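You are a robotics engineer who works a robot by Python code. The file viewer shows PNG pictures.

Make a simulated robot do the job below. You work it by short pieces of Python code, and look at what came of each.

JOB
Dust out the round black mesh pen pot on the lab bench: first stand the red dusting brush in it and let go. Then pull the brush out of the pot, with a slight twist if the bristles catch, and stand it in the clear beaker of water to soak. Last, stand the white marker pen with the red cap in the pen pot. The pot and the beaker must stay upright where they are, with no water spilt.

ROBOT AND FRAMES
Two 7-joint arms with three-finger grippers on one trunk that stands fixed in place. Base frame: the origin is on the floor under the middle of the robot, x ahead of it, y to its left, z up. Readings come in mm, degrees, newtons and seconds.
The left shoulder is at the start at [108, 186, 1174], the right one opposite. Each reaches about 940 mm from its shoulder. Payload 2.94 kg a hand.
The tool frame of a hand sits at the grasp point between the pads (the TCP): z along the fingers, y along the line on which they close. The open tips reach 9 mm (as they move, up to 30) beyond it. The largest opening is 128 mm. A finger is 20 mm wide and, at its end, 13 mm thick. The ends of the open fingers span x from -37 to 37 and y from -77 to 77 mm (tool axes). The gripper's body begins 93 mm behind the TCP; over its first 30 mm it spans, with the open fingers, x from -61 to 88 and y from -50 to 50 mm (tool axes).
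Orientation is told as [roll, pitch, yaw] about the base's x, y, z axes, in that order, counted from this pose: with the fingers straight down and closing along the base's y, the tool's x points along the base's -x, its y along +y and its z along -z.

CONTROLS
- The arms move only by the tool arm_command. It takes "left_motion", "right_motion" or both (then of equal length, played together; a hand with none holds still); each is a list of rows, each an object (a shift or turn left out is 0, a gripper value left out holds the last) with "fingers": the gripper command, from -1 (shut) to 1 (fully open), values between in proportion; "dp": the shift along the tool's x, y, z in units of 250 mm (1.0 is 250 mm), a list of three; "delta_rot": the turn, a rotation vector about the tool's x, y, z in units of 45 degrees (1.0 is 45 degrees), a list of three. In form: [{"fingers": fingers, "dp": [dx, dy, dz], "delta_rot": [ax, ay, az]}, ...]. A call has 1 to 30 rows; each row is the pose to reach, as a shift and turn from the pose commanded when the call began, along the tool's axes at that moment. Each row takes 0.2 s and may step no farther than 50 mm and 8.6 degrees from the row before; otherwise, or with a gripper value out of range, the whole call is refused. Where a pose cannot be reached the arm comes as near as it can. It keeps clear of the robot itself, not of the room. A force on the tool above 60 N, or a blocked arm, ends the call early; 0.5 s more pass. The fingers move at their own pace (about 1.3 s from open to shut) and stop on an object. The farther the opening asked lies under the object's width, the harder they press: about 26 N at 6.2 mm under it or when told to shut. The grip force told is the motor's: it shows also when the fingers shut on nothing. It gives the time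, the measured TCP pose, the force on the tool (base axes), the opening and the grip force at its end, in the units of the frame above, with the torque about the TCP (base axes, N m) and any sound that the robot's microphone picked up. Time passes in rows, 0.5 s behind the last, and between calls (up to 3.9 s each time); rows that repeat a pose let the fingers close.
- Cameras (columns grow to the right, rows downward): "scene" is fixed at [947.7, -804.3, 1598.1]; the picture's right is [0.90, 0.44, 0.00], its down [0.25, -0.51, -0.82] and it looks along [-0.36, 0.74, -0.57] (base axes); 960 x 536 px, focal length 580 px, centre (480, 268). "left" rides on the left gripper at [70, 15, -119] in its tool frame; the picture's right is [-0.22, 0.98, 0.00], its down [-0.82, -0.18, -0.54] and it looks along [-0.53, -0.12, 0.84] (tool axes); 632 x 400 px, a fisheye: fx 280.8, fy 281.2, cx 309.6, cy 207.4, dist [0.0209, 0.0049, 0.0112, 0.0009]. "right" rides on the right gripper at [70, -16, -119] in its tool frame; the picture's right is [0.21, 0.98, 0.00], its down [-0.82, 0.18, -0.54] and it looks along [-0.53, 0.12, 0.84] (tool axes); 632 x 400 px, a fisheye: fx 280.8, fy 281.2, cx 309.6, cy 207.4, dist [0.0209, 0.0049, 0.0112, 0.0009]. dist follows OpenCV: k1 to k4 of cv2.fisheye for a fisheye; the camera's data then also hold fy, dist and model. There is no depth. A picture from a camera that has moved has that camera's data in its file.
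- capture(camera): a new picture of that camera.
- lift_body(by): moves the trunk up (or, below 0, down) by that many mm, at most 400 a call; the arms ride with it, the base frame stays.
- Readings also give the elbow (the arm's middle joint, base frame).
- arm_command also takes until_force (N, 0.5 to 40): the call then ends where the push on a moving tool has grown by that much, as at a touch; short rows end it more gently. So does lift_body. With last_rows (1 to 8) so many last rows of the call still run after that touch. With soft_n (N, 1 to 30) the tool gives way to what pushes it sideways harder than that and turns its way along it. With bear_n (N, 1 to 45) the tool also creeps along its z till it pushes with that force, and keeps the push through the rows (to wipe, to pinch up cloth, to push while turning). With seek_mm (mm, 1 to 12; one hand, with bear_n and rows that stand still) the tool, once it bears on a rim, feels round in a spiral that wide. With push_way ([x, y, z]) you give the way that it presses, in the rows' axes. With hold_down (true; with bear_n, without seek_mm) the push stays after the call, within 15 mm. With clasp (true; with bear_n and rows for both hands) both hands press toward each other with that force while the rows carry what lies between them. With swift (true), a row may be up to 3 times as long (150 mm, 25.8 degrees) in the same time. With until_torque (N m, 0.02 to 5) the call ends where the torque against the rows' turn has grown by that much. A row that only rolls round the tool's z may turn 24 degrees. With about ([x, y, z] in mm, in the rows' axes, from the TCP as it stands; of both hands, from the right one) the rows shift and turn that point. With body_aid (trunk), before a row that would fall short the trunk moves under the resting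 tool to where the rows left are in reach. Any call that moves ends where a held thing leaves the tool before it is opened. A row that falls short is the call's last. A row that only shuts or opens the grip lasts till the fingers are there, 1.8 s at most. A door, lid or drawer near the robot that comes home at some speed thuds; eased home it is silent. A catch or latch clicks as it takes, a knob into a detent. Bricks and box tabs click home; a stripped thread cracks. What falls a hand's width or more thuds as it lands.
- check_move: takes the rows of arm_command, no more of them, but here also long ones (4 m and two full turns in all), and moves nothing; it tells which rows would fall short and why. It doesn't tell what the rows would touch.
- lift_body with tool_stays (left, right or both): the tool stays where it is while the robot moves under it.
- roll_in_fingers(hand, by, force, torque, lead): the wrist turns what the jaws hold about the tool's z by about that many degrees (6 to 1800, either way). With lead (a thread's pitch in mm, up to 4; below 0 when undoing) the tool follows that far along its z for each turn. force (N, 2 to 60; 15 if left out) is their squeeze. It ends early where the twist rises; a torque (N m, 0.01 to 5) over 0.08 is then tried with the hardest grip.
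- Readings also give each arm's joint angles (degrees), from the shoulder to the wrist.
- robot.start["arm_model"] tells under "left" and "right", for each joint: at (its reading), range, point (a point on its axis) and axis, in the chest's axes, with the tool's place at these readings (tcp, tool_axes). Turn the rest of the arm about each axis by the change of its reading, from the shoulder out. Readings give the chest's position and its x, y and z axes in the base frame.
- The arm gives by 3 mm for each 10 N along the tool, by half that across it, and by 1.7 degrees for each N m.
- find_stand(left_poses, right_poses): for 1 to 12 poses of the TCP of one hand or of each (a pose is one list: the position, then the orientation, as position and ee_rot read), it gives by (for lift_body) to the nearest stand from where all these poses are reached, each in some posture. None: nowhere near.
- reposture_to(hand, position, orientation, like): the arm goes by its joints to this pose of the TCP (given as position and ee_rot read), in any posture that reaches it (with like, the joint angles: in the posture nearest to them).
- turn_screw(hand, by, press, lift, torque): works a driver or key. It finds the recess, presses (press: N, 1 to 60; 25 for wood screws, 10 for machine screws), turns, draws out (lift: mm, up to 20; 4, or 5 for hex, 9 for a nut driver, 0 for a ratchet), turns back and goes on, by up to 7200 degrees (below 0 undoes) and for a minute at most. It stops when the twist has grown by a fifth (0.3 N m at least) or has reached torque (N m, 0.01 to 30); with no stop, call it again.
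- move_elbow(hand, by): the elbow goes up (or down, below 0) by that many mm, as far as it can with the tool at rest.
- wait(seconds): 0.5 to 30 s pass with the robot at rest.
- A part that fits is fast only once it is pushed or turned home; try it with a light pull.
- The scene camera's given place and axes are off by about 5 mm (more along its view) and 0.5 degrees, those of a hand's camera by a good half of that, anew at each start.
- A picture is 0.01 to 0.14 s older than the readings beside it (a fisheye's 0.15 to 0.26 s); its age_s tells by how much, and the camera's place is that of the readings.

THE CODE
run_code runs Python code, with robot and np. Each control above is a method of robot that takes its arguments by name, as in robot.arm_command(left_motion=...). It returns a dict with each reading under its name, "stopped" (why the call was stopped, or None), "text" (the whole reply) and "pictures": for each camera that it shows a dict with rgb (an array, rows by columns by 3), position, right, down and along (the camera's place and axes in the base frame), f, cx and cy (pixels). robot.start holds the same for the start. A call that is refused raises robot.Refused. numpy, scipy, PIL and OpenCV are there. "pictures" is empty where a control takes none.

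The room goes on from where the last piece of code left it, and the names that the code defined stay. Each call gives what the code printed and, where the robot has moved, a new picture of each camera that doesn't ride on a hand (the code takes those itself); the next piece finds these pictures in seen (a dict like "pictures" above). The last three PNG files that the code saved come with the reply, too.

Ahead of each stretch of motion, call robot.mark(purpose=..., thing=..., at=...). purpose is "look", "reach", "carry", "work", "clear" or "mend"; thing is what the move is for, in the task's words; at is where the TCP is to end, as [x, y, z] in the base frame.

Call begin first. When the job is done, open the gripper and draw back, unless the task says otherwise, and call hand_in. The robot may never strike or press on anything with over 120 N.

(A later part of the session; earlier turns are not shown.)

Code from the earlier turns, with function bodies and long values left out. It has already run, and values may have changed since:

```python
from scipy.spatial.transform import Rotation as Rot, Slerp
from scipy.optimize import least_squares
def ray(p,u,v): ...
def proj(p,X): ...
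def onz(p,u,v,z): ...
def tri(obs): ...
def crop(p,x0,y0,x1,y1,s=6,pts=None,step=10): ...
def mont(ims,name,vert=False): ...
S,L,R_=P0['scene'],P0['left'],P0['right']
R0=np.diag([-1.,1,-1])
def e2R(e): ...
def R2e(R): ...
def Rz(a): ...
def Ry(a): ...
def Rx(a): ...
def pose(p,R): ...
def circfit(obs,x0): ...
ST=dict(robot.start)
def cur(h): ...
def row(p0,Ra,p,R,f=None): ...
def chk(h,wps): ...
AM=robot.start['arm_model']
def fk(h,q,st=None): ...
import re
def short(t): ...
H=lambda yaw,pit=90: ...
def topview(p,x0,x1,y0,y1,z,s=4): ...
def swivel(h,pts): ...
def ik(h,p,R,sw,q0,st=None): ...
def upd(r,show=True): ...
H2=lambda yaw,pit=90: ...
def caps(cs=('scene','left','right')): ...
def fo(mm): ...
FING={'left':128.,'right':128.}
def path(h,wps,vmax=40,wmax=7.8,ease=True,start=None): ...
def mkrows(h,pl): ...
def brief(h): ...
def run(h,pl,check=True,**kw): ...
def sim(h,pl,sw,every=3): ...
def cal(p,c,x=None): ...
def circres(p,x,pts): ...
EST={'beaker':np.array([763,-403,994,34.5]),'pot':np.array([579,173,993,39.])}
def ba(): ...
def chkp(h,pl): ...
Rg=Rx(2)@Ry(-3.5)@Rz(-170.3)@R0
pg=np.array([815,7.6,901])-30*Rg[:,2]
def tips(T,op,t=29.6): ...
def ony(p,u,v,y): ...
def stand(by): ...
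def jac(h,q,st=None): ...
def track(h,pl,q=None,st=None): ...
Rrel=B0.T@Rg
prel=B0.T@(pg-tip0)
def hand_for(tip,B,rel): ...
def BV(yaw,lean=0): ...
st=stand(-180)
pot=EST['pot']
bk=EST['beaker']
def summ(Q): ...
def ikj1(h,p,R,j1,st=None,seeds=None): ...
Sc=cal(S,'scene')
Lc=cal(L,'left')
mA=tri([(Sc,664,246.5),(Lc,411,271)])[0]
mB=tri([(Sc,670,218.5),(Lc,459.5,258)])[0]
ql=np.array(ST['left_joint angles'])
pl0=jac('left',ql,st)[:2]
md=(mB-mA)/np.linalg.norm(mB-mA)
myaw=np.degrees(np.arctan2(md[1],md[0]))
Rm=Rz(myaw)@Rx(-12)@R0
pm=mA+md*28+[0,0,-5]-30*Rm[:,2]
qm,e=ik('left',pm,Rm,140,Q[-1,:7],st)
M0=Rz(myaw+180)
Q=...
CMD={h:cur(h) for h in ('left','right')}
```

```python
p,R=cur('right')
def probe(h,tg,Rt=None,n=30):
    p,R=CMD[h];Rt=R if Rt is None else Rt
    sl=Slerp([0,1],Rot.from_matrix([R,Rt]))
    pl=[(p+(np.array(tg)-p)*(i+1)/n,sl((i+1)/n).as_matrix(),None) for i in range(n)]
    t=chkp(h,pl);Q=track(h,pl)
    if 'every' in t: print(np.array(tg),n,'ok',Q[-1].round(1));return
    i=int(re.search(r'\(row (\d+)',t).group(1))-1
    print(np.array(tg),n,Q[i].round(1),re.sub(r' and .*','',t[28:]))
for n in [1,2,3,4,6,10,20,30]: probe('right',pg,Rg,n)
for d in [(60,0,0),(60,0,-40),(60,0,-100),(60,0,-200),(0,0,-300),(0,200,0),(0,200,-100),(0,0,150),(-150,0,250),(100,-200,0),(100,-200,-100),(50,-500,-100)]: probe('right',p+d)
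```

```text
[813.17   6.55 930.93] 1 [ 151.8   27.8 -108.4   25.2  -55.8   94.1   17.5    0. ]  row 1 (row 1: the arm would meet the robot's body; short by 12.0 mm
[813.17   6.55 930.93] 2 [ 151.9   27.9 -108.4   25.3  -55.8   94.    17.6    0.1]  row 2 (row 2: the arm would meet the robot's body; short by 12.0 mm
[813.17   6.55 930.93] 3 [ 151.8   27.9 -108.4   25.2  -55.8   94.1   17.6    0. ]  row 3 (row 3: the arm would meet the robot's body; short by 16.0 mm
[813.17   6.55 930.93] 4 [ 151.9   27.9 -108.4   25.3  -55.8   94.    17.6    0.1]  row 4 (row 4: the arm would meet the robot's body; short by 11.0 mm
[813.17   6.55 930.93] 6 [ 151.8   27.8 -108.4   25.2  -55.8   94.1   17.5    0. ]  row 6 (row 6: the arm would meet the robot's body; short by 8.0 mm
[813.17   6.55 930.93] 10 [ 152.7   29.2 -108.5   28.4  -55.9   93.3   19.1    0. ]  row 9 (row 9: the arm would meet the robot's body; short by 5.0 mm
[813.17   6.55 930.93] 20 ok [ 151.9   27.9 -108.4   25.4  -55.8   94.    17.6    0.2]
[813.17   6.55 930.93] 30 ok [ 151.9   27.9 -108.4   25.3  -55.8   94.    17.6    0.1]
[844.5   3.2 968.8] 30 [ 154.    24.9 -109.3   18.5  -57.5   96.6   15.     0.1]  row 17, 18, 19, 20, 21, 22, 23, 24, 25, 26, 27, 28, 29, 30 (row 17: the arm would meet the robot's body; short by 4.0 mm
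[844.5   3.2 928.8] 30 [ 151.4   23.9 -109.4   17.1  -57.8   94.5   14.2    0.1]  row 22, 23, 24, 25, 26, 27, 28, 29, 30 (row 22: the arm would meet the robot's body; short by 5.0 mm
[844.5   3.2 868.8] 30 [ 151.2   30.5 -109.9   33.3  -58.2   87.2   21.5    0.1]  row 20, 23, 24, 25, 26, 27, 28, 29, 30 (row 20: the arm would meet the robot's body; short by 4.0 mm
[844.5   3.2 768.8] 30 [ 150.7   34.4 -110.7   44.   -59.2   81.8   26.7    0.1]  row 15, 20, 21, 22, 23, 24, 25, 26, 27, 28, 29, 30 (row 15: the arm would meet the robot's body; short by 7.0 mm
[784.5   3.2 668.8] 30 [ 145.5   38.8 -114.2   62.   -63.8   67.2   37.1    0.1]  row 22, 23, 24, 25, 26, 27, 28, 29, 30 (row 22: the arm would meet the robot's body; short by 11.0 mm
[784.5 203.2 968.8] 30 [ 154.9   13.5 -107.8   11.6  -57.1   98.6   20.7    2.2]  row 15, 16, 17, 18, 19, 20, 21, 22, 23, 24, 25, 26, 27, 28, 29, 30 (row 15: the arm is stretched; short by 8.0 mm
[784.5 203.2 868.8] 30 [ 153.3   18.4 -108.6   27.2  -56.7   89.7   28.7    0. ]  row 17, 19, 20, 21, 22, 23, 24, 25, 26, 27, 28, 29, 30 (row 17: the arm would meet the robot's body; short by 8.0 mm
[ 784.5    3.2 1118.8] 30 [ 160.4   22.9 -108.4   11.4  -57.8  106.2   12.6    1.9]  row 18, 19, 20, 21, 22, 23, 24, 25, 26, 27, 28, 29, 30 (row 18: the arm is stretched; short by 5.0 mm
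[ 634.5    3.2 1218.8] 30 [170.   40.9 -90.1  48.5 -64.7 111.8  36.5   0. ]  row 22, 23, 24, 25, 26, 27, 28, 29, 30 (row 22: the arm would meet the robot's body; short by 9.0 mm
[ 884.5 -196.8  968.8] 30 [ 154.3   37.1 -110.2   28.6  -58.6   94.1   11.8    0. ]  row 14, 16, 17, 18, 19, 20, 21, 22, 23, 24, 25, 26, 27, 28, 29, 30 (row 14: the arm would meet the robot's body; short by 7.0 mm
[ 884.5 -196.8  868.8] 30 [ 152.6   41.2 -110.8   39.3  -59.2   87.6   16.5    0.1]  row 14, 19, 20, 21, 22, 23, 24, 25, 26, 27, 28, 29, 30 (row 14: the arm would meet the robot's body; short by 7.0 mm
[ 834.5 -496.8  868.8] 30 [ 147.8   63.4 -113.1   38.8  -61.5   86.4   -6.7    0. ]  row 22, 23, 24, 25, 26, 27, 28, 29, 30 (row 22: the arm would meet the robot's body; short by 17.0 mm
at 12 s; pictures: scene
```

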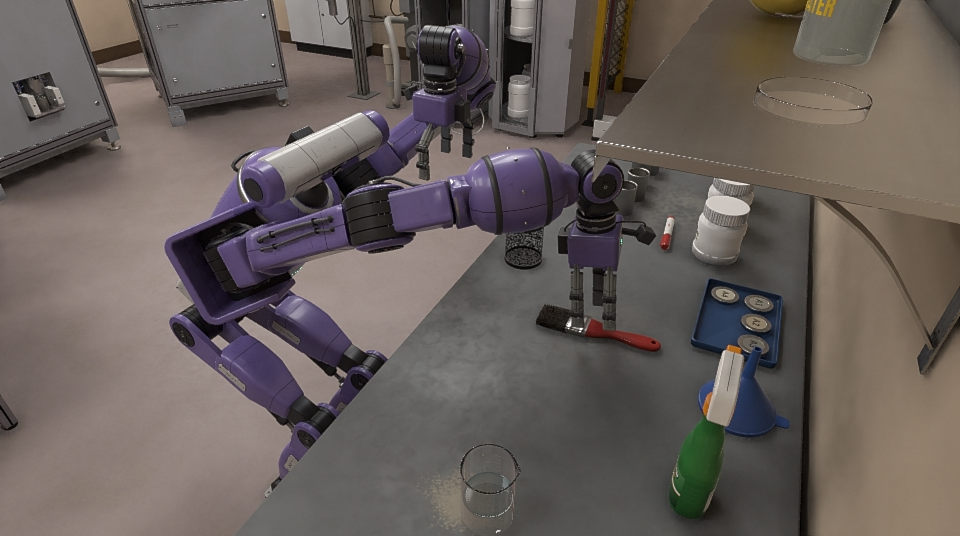

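```python
def lin(h,tg,Rt,n,f=None):
    p,R=CMD[h];sl=Slerp([0,1],Rot.from_matrix([R,Rt]))
    return [(p+(np.array(tg)-p)*(i+1)/n,sl((i+1)/n).as_matrix(),f) for i in range(n)]
for n in [4,6,8,10,12,16]:
    pl=lin('right',pg+[-2,0,12],Ry(-0.5)@Rg,n,52)
    t=chkp('right',pl);print(n,short(t))
    if 'every' in t: break
r=run('right',pl)
P3=caps(('scene','right'));T3=cur('right')
op=ST['right_opening']
print(np.array(tips(T3,op)))
mont([crop(cal(P3['right'],'right'),170,0,470,330,3,pts=tips(T3,op)+[EST['f1'],EST['f2']],step=20),crop(cal(P3['scene'],'scene'),540,250,680,370,7,pts=tips(T3,op))],'a.png')
```

```text
4 row 4: the arm would meet the robot's body; short by 9.0 mm and 1.0 degrees; the last pose is in reach with the trunk moved by -50.0 mm
6 row 6: the arm would meet the robot's body; short by 6.0 mm and 1.0 degrees; the last pose is in reach with the trunk moved by -50.0 mm
8 row 8: the arm would meet the robot's body; short by 4.0 mm and 0.0 degrees; the last pose is in reach with the trunk moved by -50.0 mm
10 row 8: the arm would meet the robot's body; short by 4.0 mm and 0.0 degrees; the last pose is in reach with the trunk moved by -50.0 mm
12 every row is in reach
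right t 13.1 stop stopped in row 5 (right hand): the arm was blocked (arm near the robot's body); the commanded pose is now the measured one pos [792.9, 4.8, 960.5] rot [0.4, 6.2, -171.0] F [-0.2, 0.9, 0.5] T [-0.02, -0.02, 0.01] open 52.0 grip 0.0 
   q [157.3, 34.3, -109.1, 40.1, -57.1, 91.0, 25.4] elbow [482.4, -164.9, 1141.9] chest [104.3, 0.5, 975.7]
   err [-18.27  -1.75  17.57] [-1.36 -2.17 -0.75]
["right joints allow a turn about the tool's z of: [150.0, -10.0]", 'stops so far: 3', "stopped in row 5 (right hand): the arm was blocked (arm near the robot's body); the commanded pose is now the measured one"]
[[801.86  32.33 931.97]
 [782.22  29.22 929.81]
 [836.47 -14.83 935.25]
 [816.83 -17.94 933.09]
 [783.45 -23.23 929.42]
 [763.81 -26.34 927.26]]
at 13 s; pictures: scene, a.png
```

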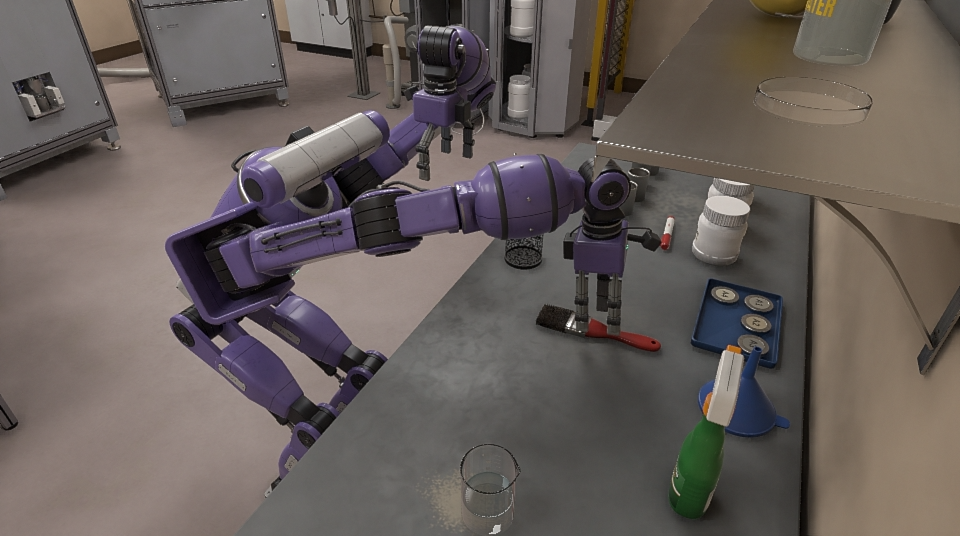

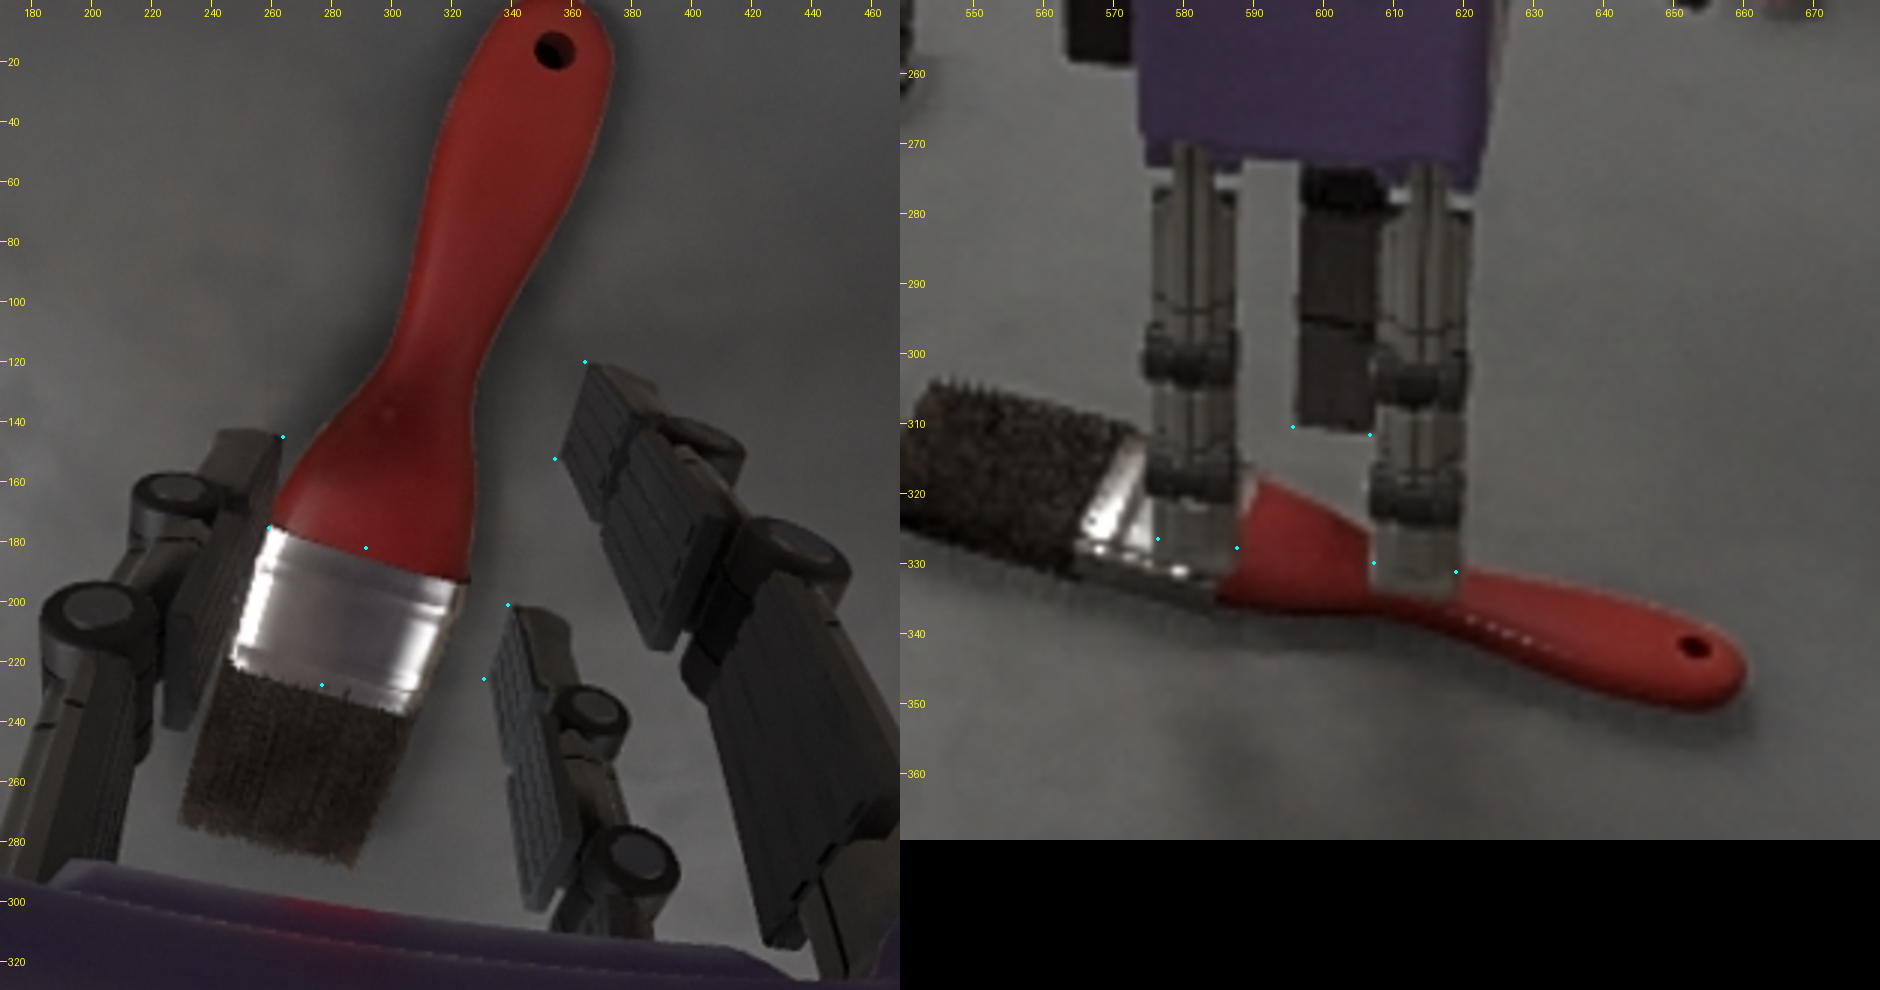

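```python
FING['right']=52.
q0=np.array(ST['right_joint angles'])
def jprobe(h,dq,n=30):
    q0=np.array(ST[h+'_joint angles']);p0,Ra=CMD[h];f0=jac(h,q0)
    pl=[]
    for i in range(n):
        t,Rr,_=jac(h,q0+np.array(dq)*(i+1)/n);pl.append((p0+t-f0[0],Rr@f0[1].T@Ra,None))
    print(h,dq,n,re.sub(r'; with body_aid.*','',chkp(h,pl))[:260])
for d1 in [-2,-4,-6,-9,-12,-18]:
    jprobe('right',[d1,-12,0,-28,0,0,0])
for d1 in [0,2,-2,-6,-9]:
    jprobe('right',[d1,10,0,-28,0,0,0])
for d1 in [0,2]:
    jprobe('right',[d1,-12,0,-28,0,0,0],5)
for d1 in [0,-4,-8,-12,-16,-20,-25]:
    jprobe('left',[d1,-45,0,-107,0,30,0],30)
```

```text
right [-2, -12, 0, -28, 0, 0, 0] 30 every row is in reach
right [-4, -12, 0, -28, 0, 0, 0] 30 every row is in reach
right [-6, -12, 0, -28, 0, 0, 0] 30 right hand would fall short: row 25, 26, 27, 28, 29, 30 (row 25: the arm would meet the robot's body; short by 4.0 mm and 1.0 degrees; no clear posture reaches the last pose from here; it does with the tool turned by [10.0, -11.0, 1.0] degrees about the base a
right [-9, -12, 0, -28, 0, 0, 0] 30 right hand would fall short: row 20, 21, 22, 23, 24, 25, 26, 27, 28, 29, 30 (row 20: the arm would meet the robot's body; short by 4.0 mm and 1.0 degrees; the last pose is in reach with the trunk moved by -50.0 mm
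right [-12, -12, 0, -28, 0, 0, 0] 30 right hand would fall short: row 12, 17, 18, 19, 20, 21, 22, 23, 24, 25, 26, 27, 28, 29, 30 (row 12: the arm would meet the robot's body; short by 4.0 mm and 1.0 degrees; the last pose is in reach with the trunk moved by -100.0 mm
right [-18, -12, 0, -28, 0, 0, 0] 30 right hand would fall short: row 10, 13, 14, 15, 16, 17, 18, 19, 20, 21, 22, 23, 24, 25, 26, 27, 28, 29, 30 (row 10: the arm would meet the robot's body; short by 4.0 mm and 0.0 degrees; the last pose is in reach with the trunk moved by -100.0 mm
right [0, 10, 0, -28, 0, 0, 0] 30 every row is in reach
right [2, 10, 0, -28, 0, 0, 0] 30 every row is in reach
right [-2, 10, 0, -28, 0, 0, 0] 30 right hand would fall short: row 30 (row 30: the arm would meet the robot's body; short by 6.0 mm and 1.0 degrees; the last pose is in reach with the trunk moved by 100.0 mm
right [-6, 10, 0, -28, 0, 0, 0] 30 right hand would fall short: row 23, 25, 26, 27, 28, 30 (row 23: the arm would meet the robot's body; short by 9.0 mm and 1.0 degrees; the last pose is in reach with the trunk moved by 100.0 mm
right [-9, 10, 0, -28, 0, 0, 0] 30 right hand would fall short: row 14, 20, 21, 22, 23, 24, 25, 26, 27, 28, 29, 30 (row 14: the arm would meet the robot's body; short by 9.0 mm and 1.0 degrees; no clear posture reaches the last pose from here; it does with the tool turned by [-6.0, -13.0, -3.0]
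right [0, -12, 0, -28, 0, 0, 0] 5 every row is in reach
right [2, -12, 0, -28, 0, 0, 0] 5 every row is in reach
left [0, -45, 0, -107, 0, 30, 0] 30 every row is in reach
left [-4, -45, 0, -107, 0, 30, 0] 30 every row is in reach
left [-8, -45, 0, -107, 0, 30, 0] 30 left hand would fall short: row 28, 29, 30 (row 28: the arm would meet the robot's body; short by 7.0 mm and 2.0 degrees; the last pose is in reach with the trunk moved by 150.0 mm
left [-12, -45, 0, -107, 0, 30, 0] 30 left hand would fall short: row 26, 27, 28, 29, 30 (row 26: the arm would meet the robot's body; short by 15.0 mm and 3.0 degrees; the last pose is in reach with the trunk moved by 150.0 mm
left [-16, -45, 0, -107, 0, 30, 0] 30 left hand would fall short: row 24, 25, 26, 27, 28, 29, 30 (row 24: the arm would meet the robot's body; short by 16.0 mm and 3.0 degrees; the last pose is in reach with the trunk moved by 150.0 mm
left [-20, -45, 0, -107, 0, 30, 0] 30 left hand would fall short: row 21, 22, 23, 24, 25, 26, 27, 28, 29, 30 (row 21: the arm would meet the other arm; short by 18.0 mm and 3.0 degrees; the last pose is in reach with the trunk moved by 150.0 mm
left [-25, -45, 0, -107, 0, 30, 0] 30 left hand would fall short: row 18, 19, 20, 21, 22, 23, 24, 25, 26, 27, 28, 29, 30 (row 18: the arm would meet the other arm; short by 12.0 mm and 2.0 degrees; no clear posture reaches the last pose from here; it does with the tool turned by [-6.0, -8.0, 11.0]
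at 13 s; pictures: scene
```

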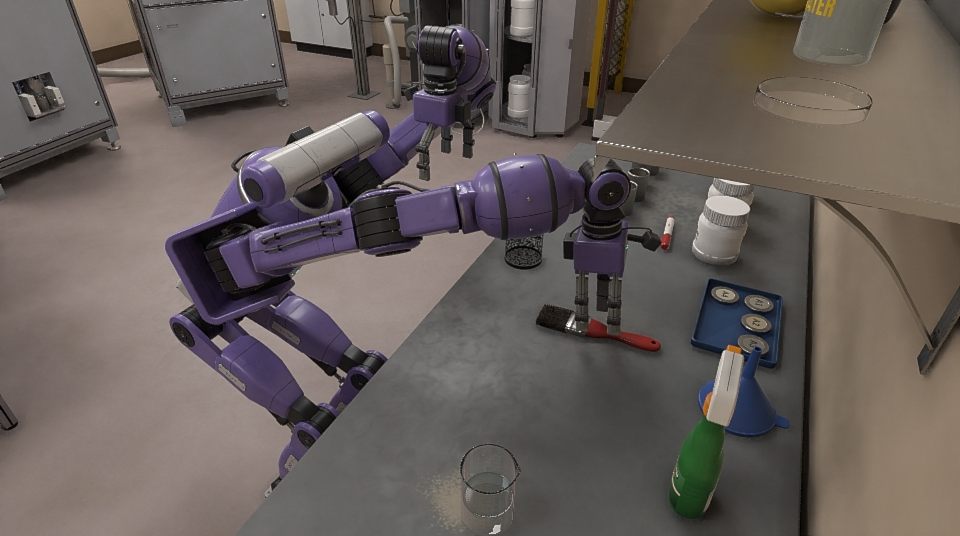

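```python
print(ST['chest axes'],np.degrees(np.arcsin(ST['chest axes'][2][0])))
a_now=np.degrees(np.arcsin(ST['chest axes'][2][0]))
def stand(by):  # by: relative to the start height
    d=-185-by
    return {'chest position':[104+0.2*d,0.5,975.8-0.96*d],'chest axes':Ry(a_now+0.05*d).T}
def ikf(h,p,R,j1,q0=None,st=None):
    """joint 1 fixed; model offset taken out at the present pose"""
    q0=np.array(ST[h+'_joint angles'] if q0 is None else q0,float)
    def f(x):
        t,Rr,_=jac(h,np.r_[j1,x],st);return np.r_[t-p,Rot.from_matrix(Rr@R.T).as_rotvec(degrees=True)*5]
    lo,hi=np.array(AM[h]['range']).T
    s=least_squares(f,np.clip(q0[1:],lo[1:]+.01,hi[1:]-.01),bounds=(lo[1:],hi[1:]),max_nfev=60)
    return np.r_[j1,s.x],np.linalg.norm(s.fun)
q0=np.array(ST['right_joint angles']);off=jac('right',q0)[0]-cur('right')[0];print(off)
for dz in [20,28,35]:
    q,e=ikf('right',pg+[0,0,dz]+off,Rg,157.7);print(dz,q.round(1),e,[jac('right',q0+(q-q0)*s)[0].round(0) for s in (.25,.5,.75)])
Rm_=lambda a:Rz(myaw)@Rx(-a)@R0
for by in [-215,-240,-265,-290,-325,-360]:
    out=[]
    for a in [10,11,12,13,14,15,16,18,20,23,26]:
        Rm=Rm_(a);pm=mA+md*28+[0,0,-4]-30*Rm[:,2]
        q,e=ikf('left',pm,Rm,168.5,[168.5,55,-125,30,130,-85,90],stand(by))
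        if e<.3: print(by,a,q.round(0));break
```

```text
[[0.7554, 0.0, -0.6553], [0.0, 1.0, 0.0], [0.6553, 0.0, 0.7554]] 40.94240145840818
[ 1.37 -0.27  1.03]
20 [ 157.7   22.1 -147.    20.4  -18.3   92.4    9.8] 2.884135891493169 [array([796.,  -1., 945.]), array([799.,  -3., 938.]), array([806.,  -2., 941.])]
28 [ 157.7   21.9 -147.    18.8  -18.2   93.7    9.6] 4.104367869551344 [array([796.,  -2., 946.]), array([800.,  -5., 941.]), array([805.,  -3., 946.])]
35 [ 157.7   21.7 -147.    17.5  -18.2   94.7    9.4] 5.309479200246774 [array([796.,  -2., 947.]), array([800.,  -6., 944.]), array([805.,  -4., 951.])]
-215 18 [ 168.   64. -144.   49.  136.  -71.   97.]
-240 15 [ 168.   60. -145.   40.  140.  -79.   92.]
-265 14 [ 168.   59. -140.   34.  136.  -85.   91.]
-290 13 [ 168.   56. -142.   24.  140.  -91.   87.]
-325 14 [ 168.   55. -124.   17.  123.  -98.   87.]
-360 16 [ 168.   54.  -87.   10.   87. -104.   85.]
at 13 s; pictures: none, as the robot has not moved
```

```python
for x,a,b in [(813,3.8,2.5),(811,3.8,2.5),(810,3.8,2.5),(808,3.8,2.5)]:
    R_g=Rx(b)@Ry(-a)@Rz(-169.5)@R0
    p_g=np.array([x,7.6,901])-30*R_g[:,2]
    q,e=ikf('right',p_g+[0,0,16]+off,R_g,157.6)
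    pmid=(cur('right')[0]+p_g+[0,0,16])/2+[2,0,3];Rmid=Slerp([0,1],Rot.from_matrix([cur('right')[1],R_g]))(.62).as_matrix()
    qm_,em=ikf('right',pmid+off,Rmid,157.6)
    print(x,a,b,qm_.round(1),q.round(1),round(e,1),jac('right',(q0+qm_)/2)[0].round(0),jac('right',(q+qm_)/2)[0].round(0))
    print('   ',track('right',[(p_g+off,R_g,None)],q)[-1].round(1))
```

```text
813 3.8 2.5 [ 157.6   29.2 -120.7   30.1  -44.6   91.4   17.6] [ 157.6   23.6 -141.2   22.4  -23.7   91.4   10.4] 0.0 [799.   4. 957.] [808.   4. 949.]
    [ 158.4   24.9 -141.5   27.9  -23.8   87.6   11.5    0. ]
811 3.8 2.5 [ 157.6   29.6 -119.6   31.   -45.6   91.3   18.1] [ 157.6   25.5 -134.1   25.   -30.7   91.    12.4] 0.0 [799.   4. 957.] [807.   5. 950.]
    [ 158.    26.8 -134.4   29.8  -30.9   87.6   13.7    0. ]
810 3.8 2.5 [ 157.6   29.8 -119.1   31.4  -46.1   91.2   18.4] [ 157.6   26.2 -131.6   26.1  -33.1   90.8   13.3] 0.0 [799.   4. 958.] [806.   5. 951.]
    [ 157.8   27.5 -131.9   30.7  -33.3   87.6   14.5    0.2]
808 3.8 2.5 [ 157.6   30.3 -118.2   32.2  -46.9   91.2   18.9] [ 157.6   27.5 -127.8   28.2  -36.9   90.6   14.7] 0.0 [798.   4. 958.] [805.   5. 952.]
    [ 157.6   28.8 -128.    32.3  -37.1   87.6   16.     0.1]
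at 13 s; pictures: none, as the robot has not moved
```

```python
Rg=Rx(2.3)@Ry(-3.8)@Rz(-169.3)@R0
pg=np.array([812,8.2,901.3])-30*Rg[:,2]
def repo(h,p,R,j1,q0=None):
    qn=np.array(ST[h+'_joint angles']);off=jac(h,qn)[0]-cur(h)[0]
    q,e=ikf(h,np.array(p)+off,R,j1,q0);print('want',q.round(1),e)
    assert e<.5
    r=upd(robot.reposture_to(hand=h,position=[float(v) for v in p],orientation=[float(v) for v in R2e(R)],like=[float(v) for v in q]),False)
    CMD[h]=(np.array(p,float),R) if r['stopped'] is None else cur(h)
    brief(h);pp,RR=cur(h);print('   err',pp-p,Rot.from_matrix(RR@R.T).as_rotvec(degrees=True))
    print([l for l in r['text'].split('\n') if not l.startswith(('left_','right_','time','chest','trunk'))])
    return r
robot.mark(purpose='reach',thing='red dusting brush',at=[float(v) for v in pg])
pmid=(cur('right')[0]+pg+[0,0,16])/2+[2,0,3];Rmid=Slerp([0,1],Rot.from_matrix([cur('right')[1],Rg]))(.65).as_matrix()
r=repo('right',pmid,Rmid,157.7)
```

```text
want [ 157.7   29.  -121.    30.1  -44.2   91.4   17.4] 2.4771495765220967e-12
right t 13.9 stop None pos [802.4, 5.7, 957.1] rot [-0.7, 4.8, -170.0] F [0.4, -0.2, -0.1] T [-0.04, 0.02, 0.05] open 52.0 grip 0.0 
   q [157.2, 29.5, -118.0, 30.7, -47.2, 91.9, 18.3] elbow [481.8, -141.9, 1134.4] chest [104.1, 0.5, 976.1]
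   err [-1.06 -0.2   0.25] [-0.18  0.04 -0.03]
['stops so far: 3']
at 14 s; pictures: scene
```

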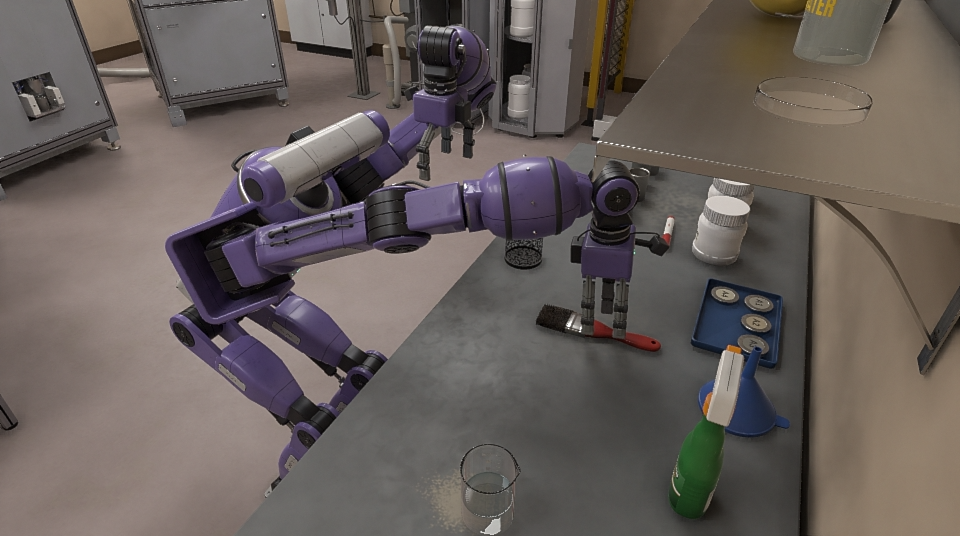

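```python
r=repo('right',pg+[0,0,16],Rg,157.9)
P3=caps(('scene','right'));T3=cur('right')
op=ST['right_opening']
print(np.array(tips(T3,op)))
print(track('right',lin('right',pg,Rg,5)).round(1))
mont([crop(cal(P3['right'],'right'),170,0,470,330,3,pts=tips(T3,op)+[EST['f1'],EST['f2']],step=20),crop(cal(P3['scene'],'scene'),540,250,680,370,7,pts=tips(T3,op))],'a.png')
```

```text
want [ 157.9   23.6 -141.4   23.1  -23.7   91.1   10.6] 7.206925883787355e-13
right t 14.6 stop stopped (right hand): the arm was blocked (arm near the robot's body); the commanded pose is now the measured one pos [802.7, 5.6, 956.8] rot [-0.5, 4.9, -170.1] F [0.7, 0.1, -0.3] T [0.02, -0.01, 0.02] open 52.0 grip 0.0 
   q [157.3, 29.7, -118.0, 31.0, -47.3, 91.7, 18.5] elbow [479.9, -137.9, 1133.3] chest [104.3, 0.5, 976.0]
   err [-7.31 -1.4   9.59] [-0.91 -0.92 -0.75]
['stops so far: 4', "stopped (right hand): the arm was blocked (arm near the robot's body); the commanded pose is now the measured one"]
[[810.47  33.61 928.39]
 [790.84  30.18 926.68]
 [845.95 -12.98 930.24]
 [826.32 -16.41 928.54]
 [792.95 -22.23 925.63]
 [773.32 -25.66 923.92]]
[[ 157.    30.  -118.    31.9  -47.3   91.    18.7    0.1]
 [ 156.4   29.8 -118.    31.5  -47.2   90.8   18.4    0. ]
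 [ 155.9   29.6 -117.9   31.1  -47.2   90.6   18.     0.1]
 [ 155.3   29.4 -117.8   30.6  -47.1   90.5   17.6    0.1]
 [ 154.7   29.2 -117.7   30.1  -47.    90.3   17.2    0.1]]
at 15 s; pictures: scene, a.png
```

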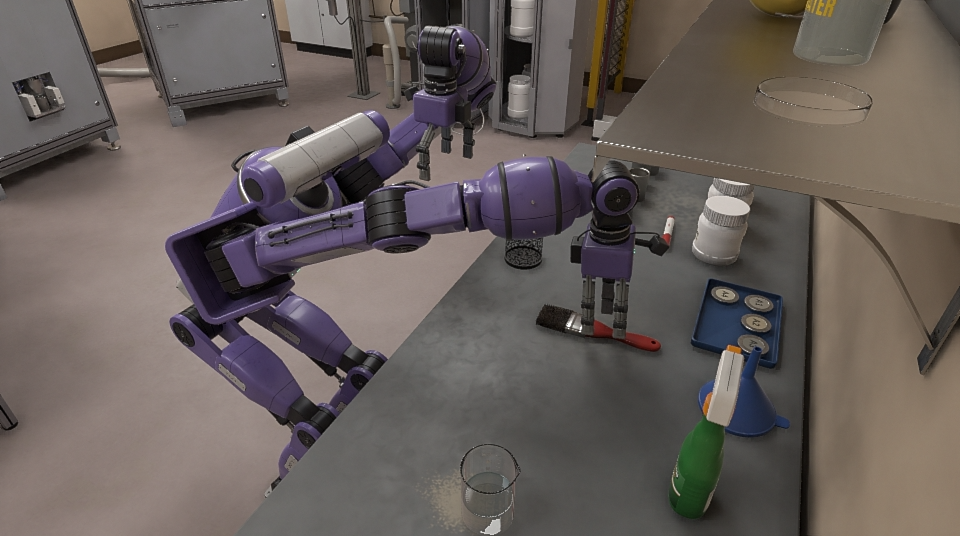

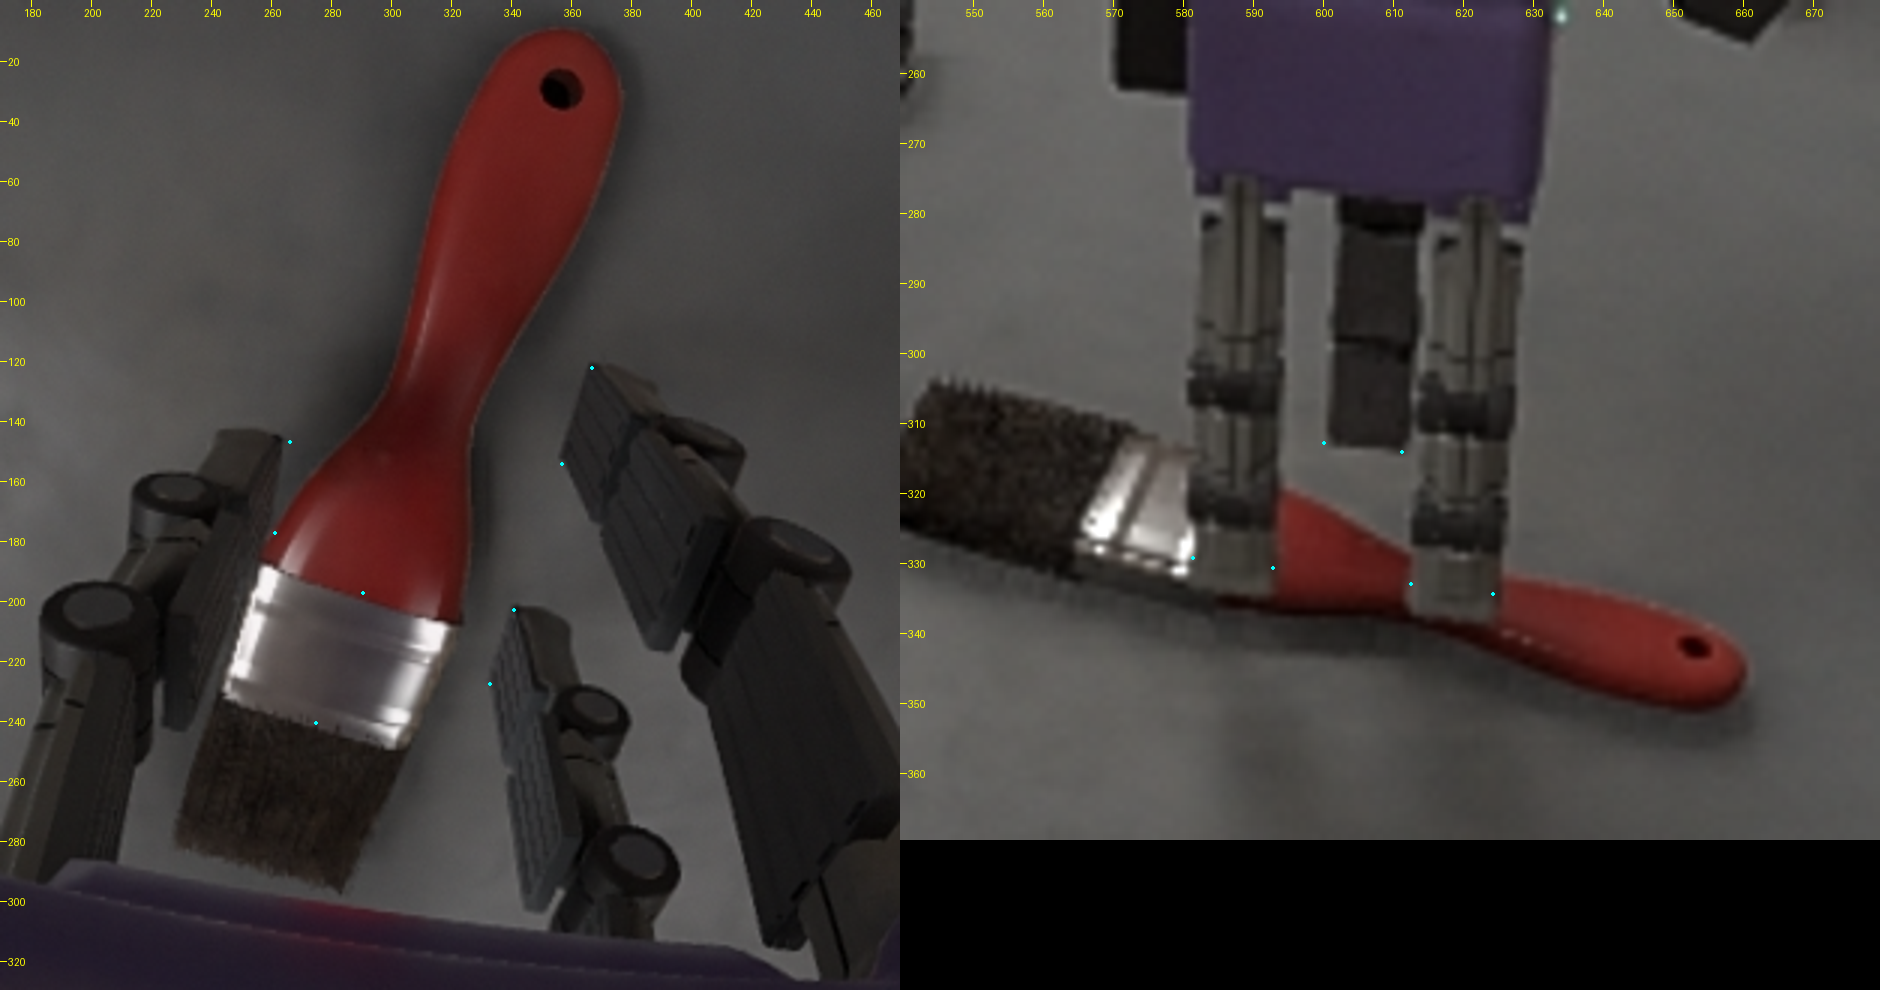

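```python
p,R=cur('right')
robot.mark(purpose='reach',thing='red dusting brush',at=[float(v) for v in p+[0,0,-25]])
r=run('right',[(CMD['right'][0],CMD['right'][1],60)])
r=upd(robot.lift_body(by=-25,until_force=3),False);brief('right');brief('left')
CMD={h:cur(h) for h in ('left','right')}
P4=caps(('scene','right'));T4=cur('right')
op=ST['right_opening']
print(np.array(tips(T4,op)))
mont([crop(cal(P4['right'],'right'),170,0,470,330,3,pts=tips(T4,op)+[EST['f1'],EST['f2'],EST['hole']],step=20),crop(cal(P4['scene'],'scene'),540,270,680,370,8,pts=tips(T4,op))],'a.png')
```

```text
right t 15.3 stop None pos [802.7, 5.5, 956.9] rot [-0.5, 4.9, -170.1] F [-0.6, -0.6, 0.6] T [-0.01, 0.0, -0.01] open 60.0 grip 0.0 
   q [157.2, 29.7, -118.0, 31.0, -47.4, 91.7, 18.4] elbow [479.9, -137.9, 1133.3] chest [104.3, 0.5, 976.0]
   err [ 0.  -0.1  0.1] [0. 0. 0.]
["right joints allow a turn about the tool's z of: [160.0, -20.0]", 'stops so far: 4']
right t 17.7 stop the force on the tool changed by as much as was asked; the commanded pose is now the measured one pos [803.9, 5.2, 932.1] rot [-0.5, 4.9, -170.1] F [0.0, -0.3, -0.6] T [0.0, -0.02, -0.01] open 60.0 grip 0.0 
   q [160.2, 31.8, -118.3, 35.8, -47.5, 90.5, 20.5] elbow [483.4, -150.2, 1119.1] chest [110.9, -0.2, 948.7]
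left t 17.7 stop the force on the tool changed by as much as was asked; the commanded pose is now the measured one pos [386.8, 182.7, 1049.8] rot [-0.4, 1.8, 0.1] F [0.0, 0.4, 0.0] T [-0.02, 0.01, -0.02] open 128.0 grip 0.0 
   q [169.3, 90.1, -70.2, 120.6, 141.7, -115.3, 80.7] elbow [322.0, 468.7, 1120.4] chest [110.9, -0.2, 948.7]
[[810.98  37.15 903.72]
 [791.35  33.72 902.02]
 [847.84 -17.32 905.51]
 [828.21 -20.75 903.8 ]
 [794.84 -26.57 900.9 ]
 [775.21 -30.   899.19]]
at 18 s; pictures: scene
```

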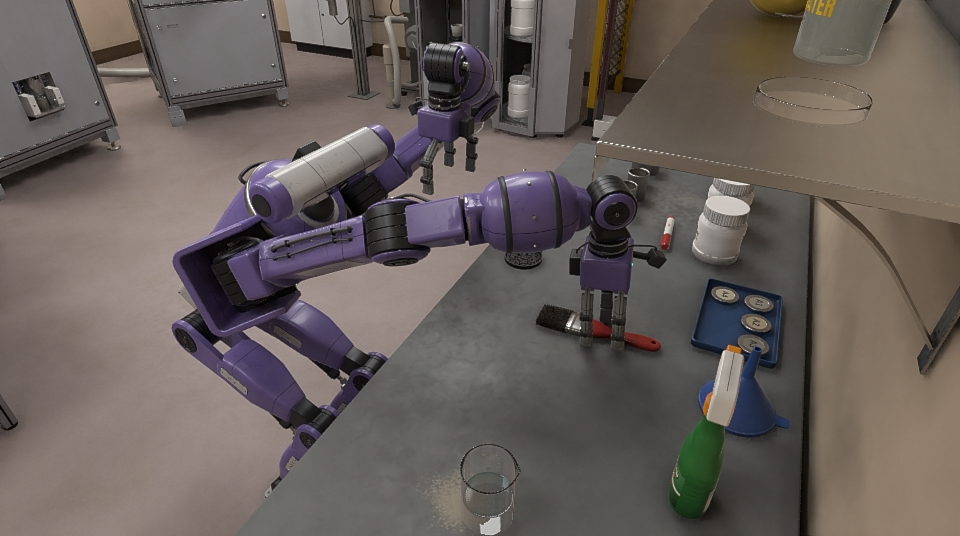

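```python
mont([crop(cal(P4['right'],'right'),170,0,470,330,3,pts=tips(T4,op)+[EST['f1'],EST['f2'],EST['hole']],step=20),crop(cal(P4['scene'],'scene'),540,270,680,370,8,pts=tips(T4,op))],'d.png')
for a,x in [(4.9,806),(4.2,806),(3.8,805),(3.5,805)]:
    R_g=Rx(1.6)@Ry(-a)@Rz(-168.3)@R0
    p_g=np.array([x,9,898.7+37*np.sin(np.radians(a))+.7])-29.6*R_g[:,2]
    q0=np.array(ST['right_joint angles']);off=jac('right',q0)[0]-cur('right')[0]
    print(a,p_g,track('right',[(p_g+off,R_g,None)])[-1].round(1))
```

```text
4.9 [803.47   8.18 932.04] [ 160.3   31.7 -118.1   36.1  -47.6   90.2   19.3    0. ]
4.2 [803.83   8.18 931.62] [ 159.7   30.9 -117.9   33.9  -47.3   91.5   18.4    0. ]
3.8 [803.04   8.18 931.38] [ 159.5   30.6 -117.9   33.3  -47.2   92.1   18.2    0. ]
3.5 [803.19   8.18 931.19] [ 159.2   30.2 -117.8   32.3  -47.1   92.7   17.8    0. ]
at 18 s; pictures: none, as the robot has not moved
```

View /workdir/runs/start0/d.png

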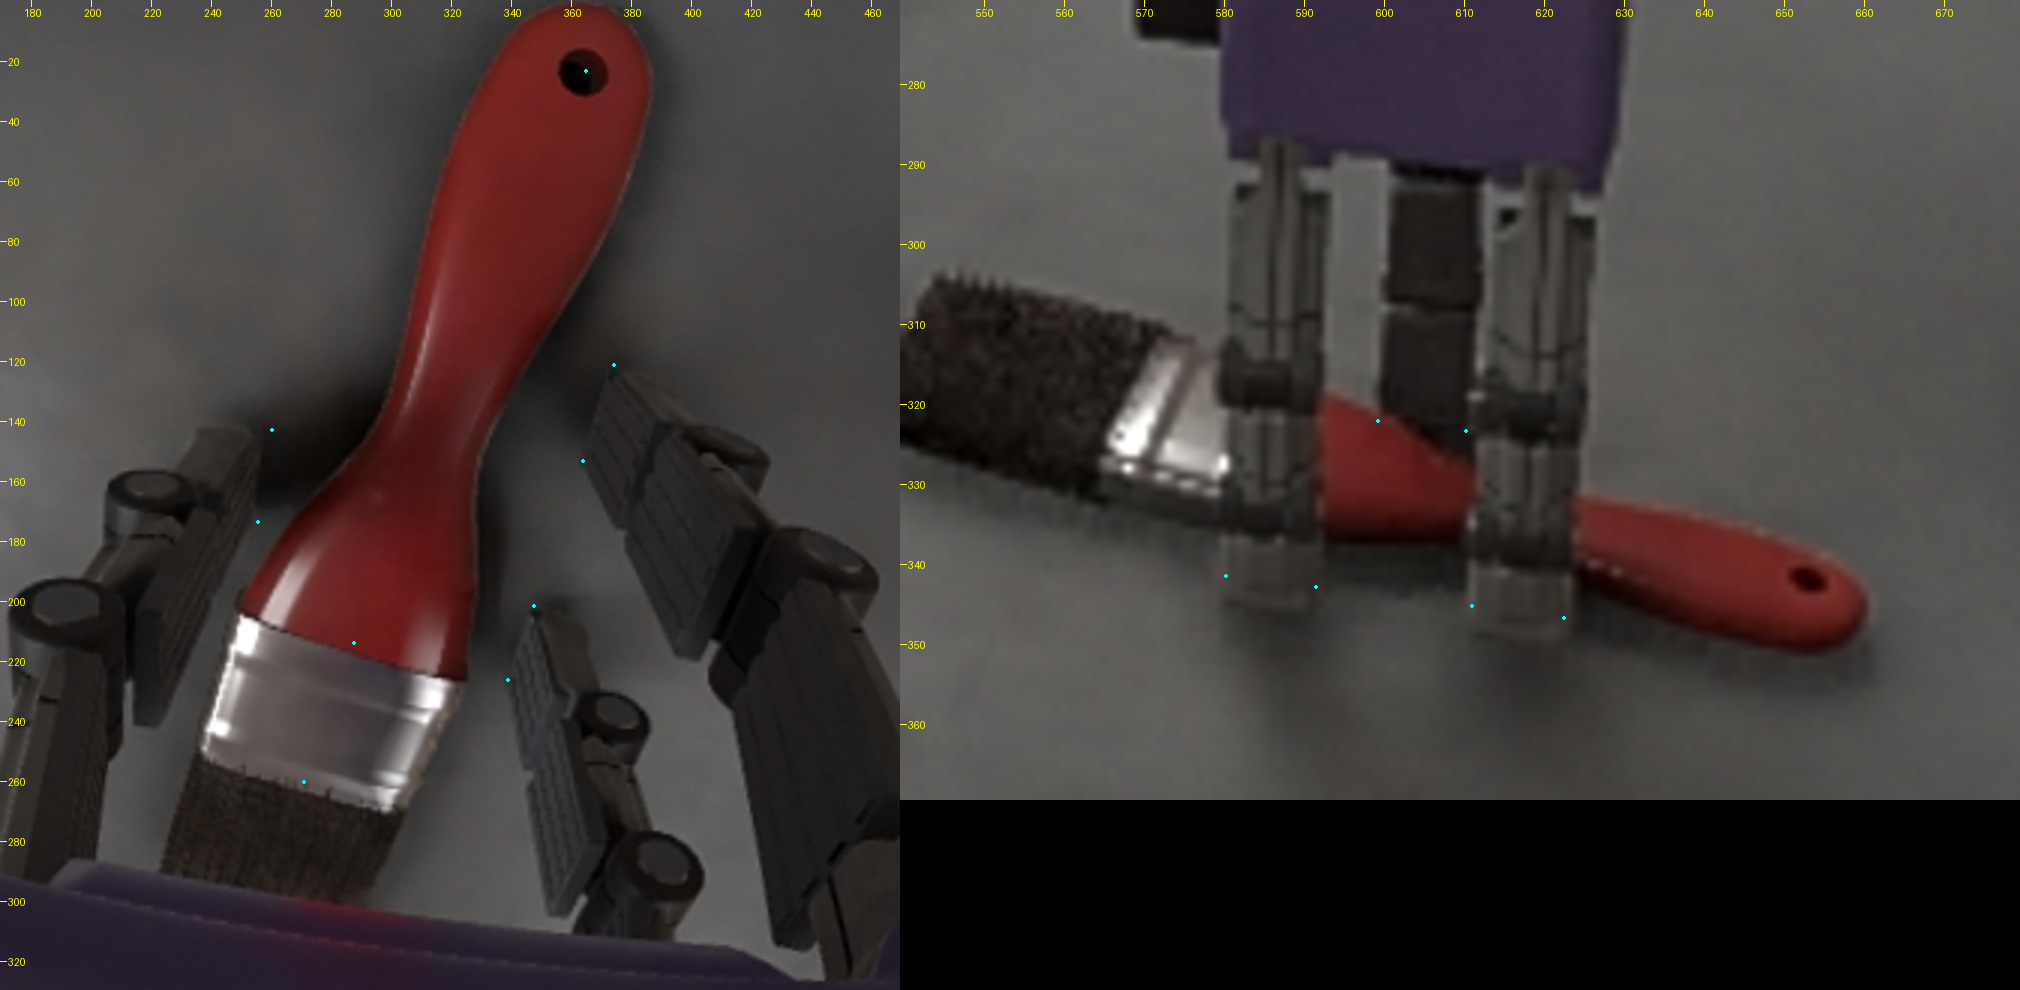

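```python
Rg=R_g;pg=p_g+[0,0,0.1]
robot.mark(purpose='reach',thing='red dusting brush',at=[float(v) for v in pg])
r=run('right',lin('right',pg,Rg,2)+[(pg,Rg,0)])
P5=caps(('scene','right'));T5=cur('right')
op=ST['right_opening']
print(np.array(tips(T5,op)))
mont([crop(cal(P5['right'],'right'),170,0,470,330,3,pts=tips(T5,op)+[EST['f1'],EST['f2'],EST['hole']],step=20),crop(cal(P5['scene'],'scene'),530,270,680,370,6,pts=tips(T5,op))],'a.png')
```

```text
right t 19.8 stop None pos [802.1, 7.8, 932.5] rot [-0.8, 3.8, -168.2] F [0.2, -0.2, -0.1] T [0.01, -0.02, 0.03] open 42.9 grip 26.2 
   q [159.3, 30.4, -117.7, 32.6, -47.2, 92.6, 17.8] elbow [492.1, -141.0, 1109.5] chest [110.9, -0.2, 948.7]
   err [-1.09 -0.38  1.21] [-0.05 -0.06  0.17]
["right joints allow a turn about the tool's z of: [160.0, -50.0]", 'stops so far: 4']
[[809.3   31.64 903.93]
 [789.76  27.56 902.6 ]
 [844.48  -4.84 905.12]
 [824.95  -8.92 903.8 ]
 [791.74 -15.85 901.54]
 [772.2  -19.93 900.22]]
at 20 s; pictures: scene, a.png
```

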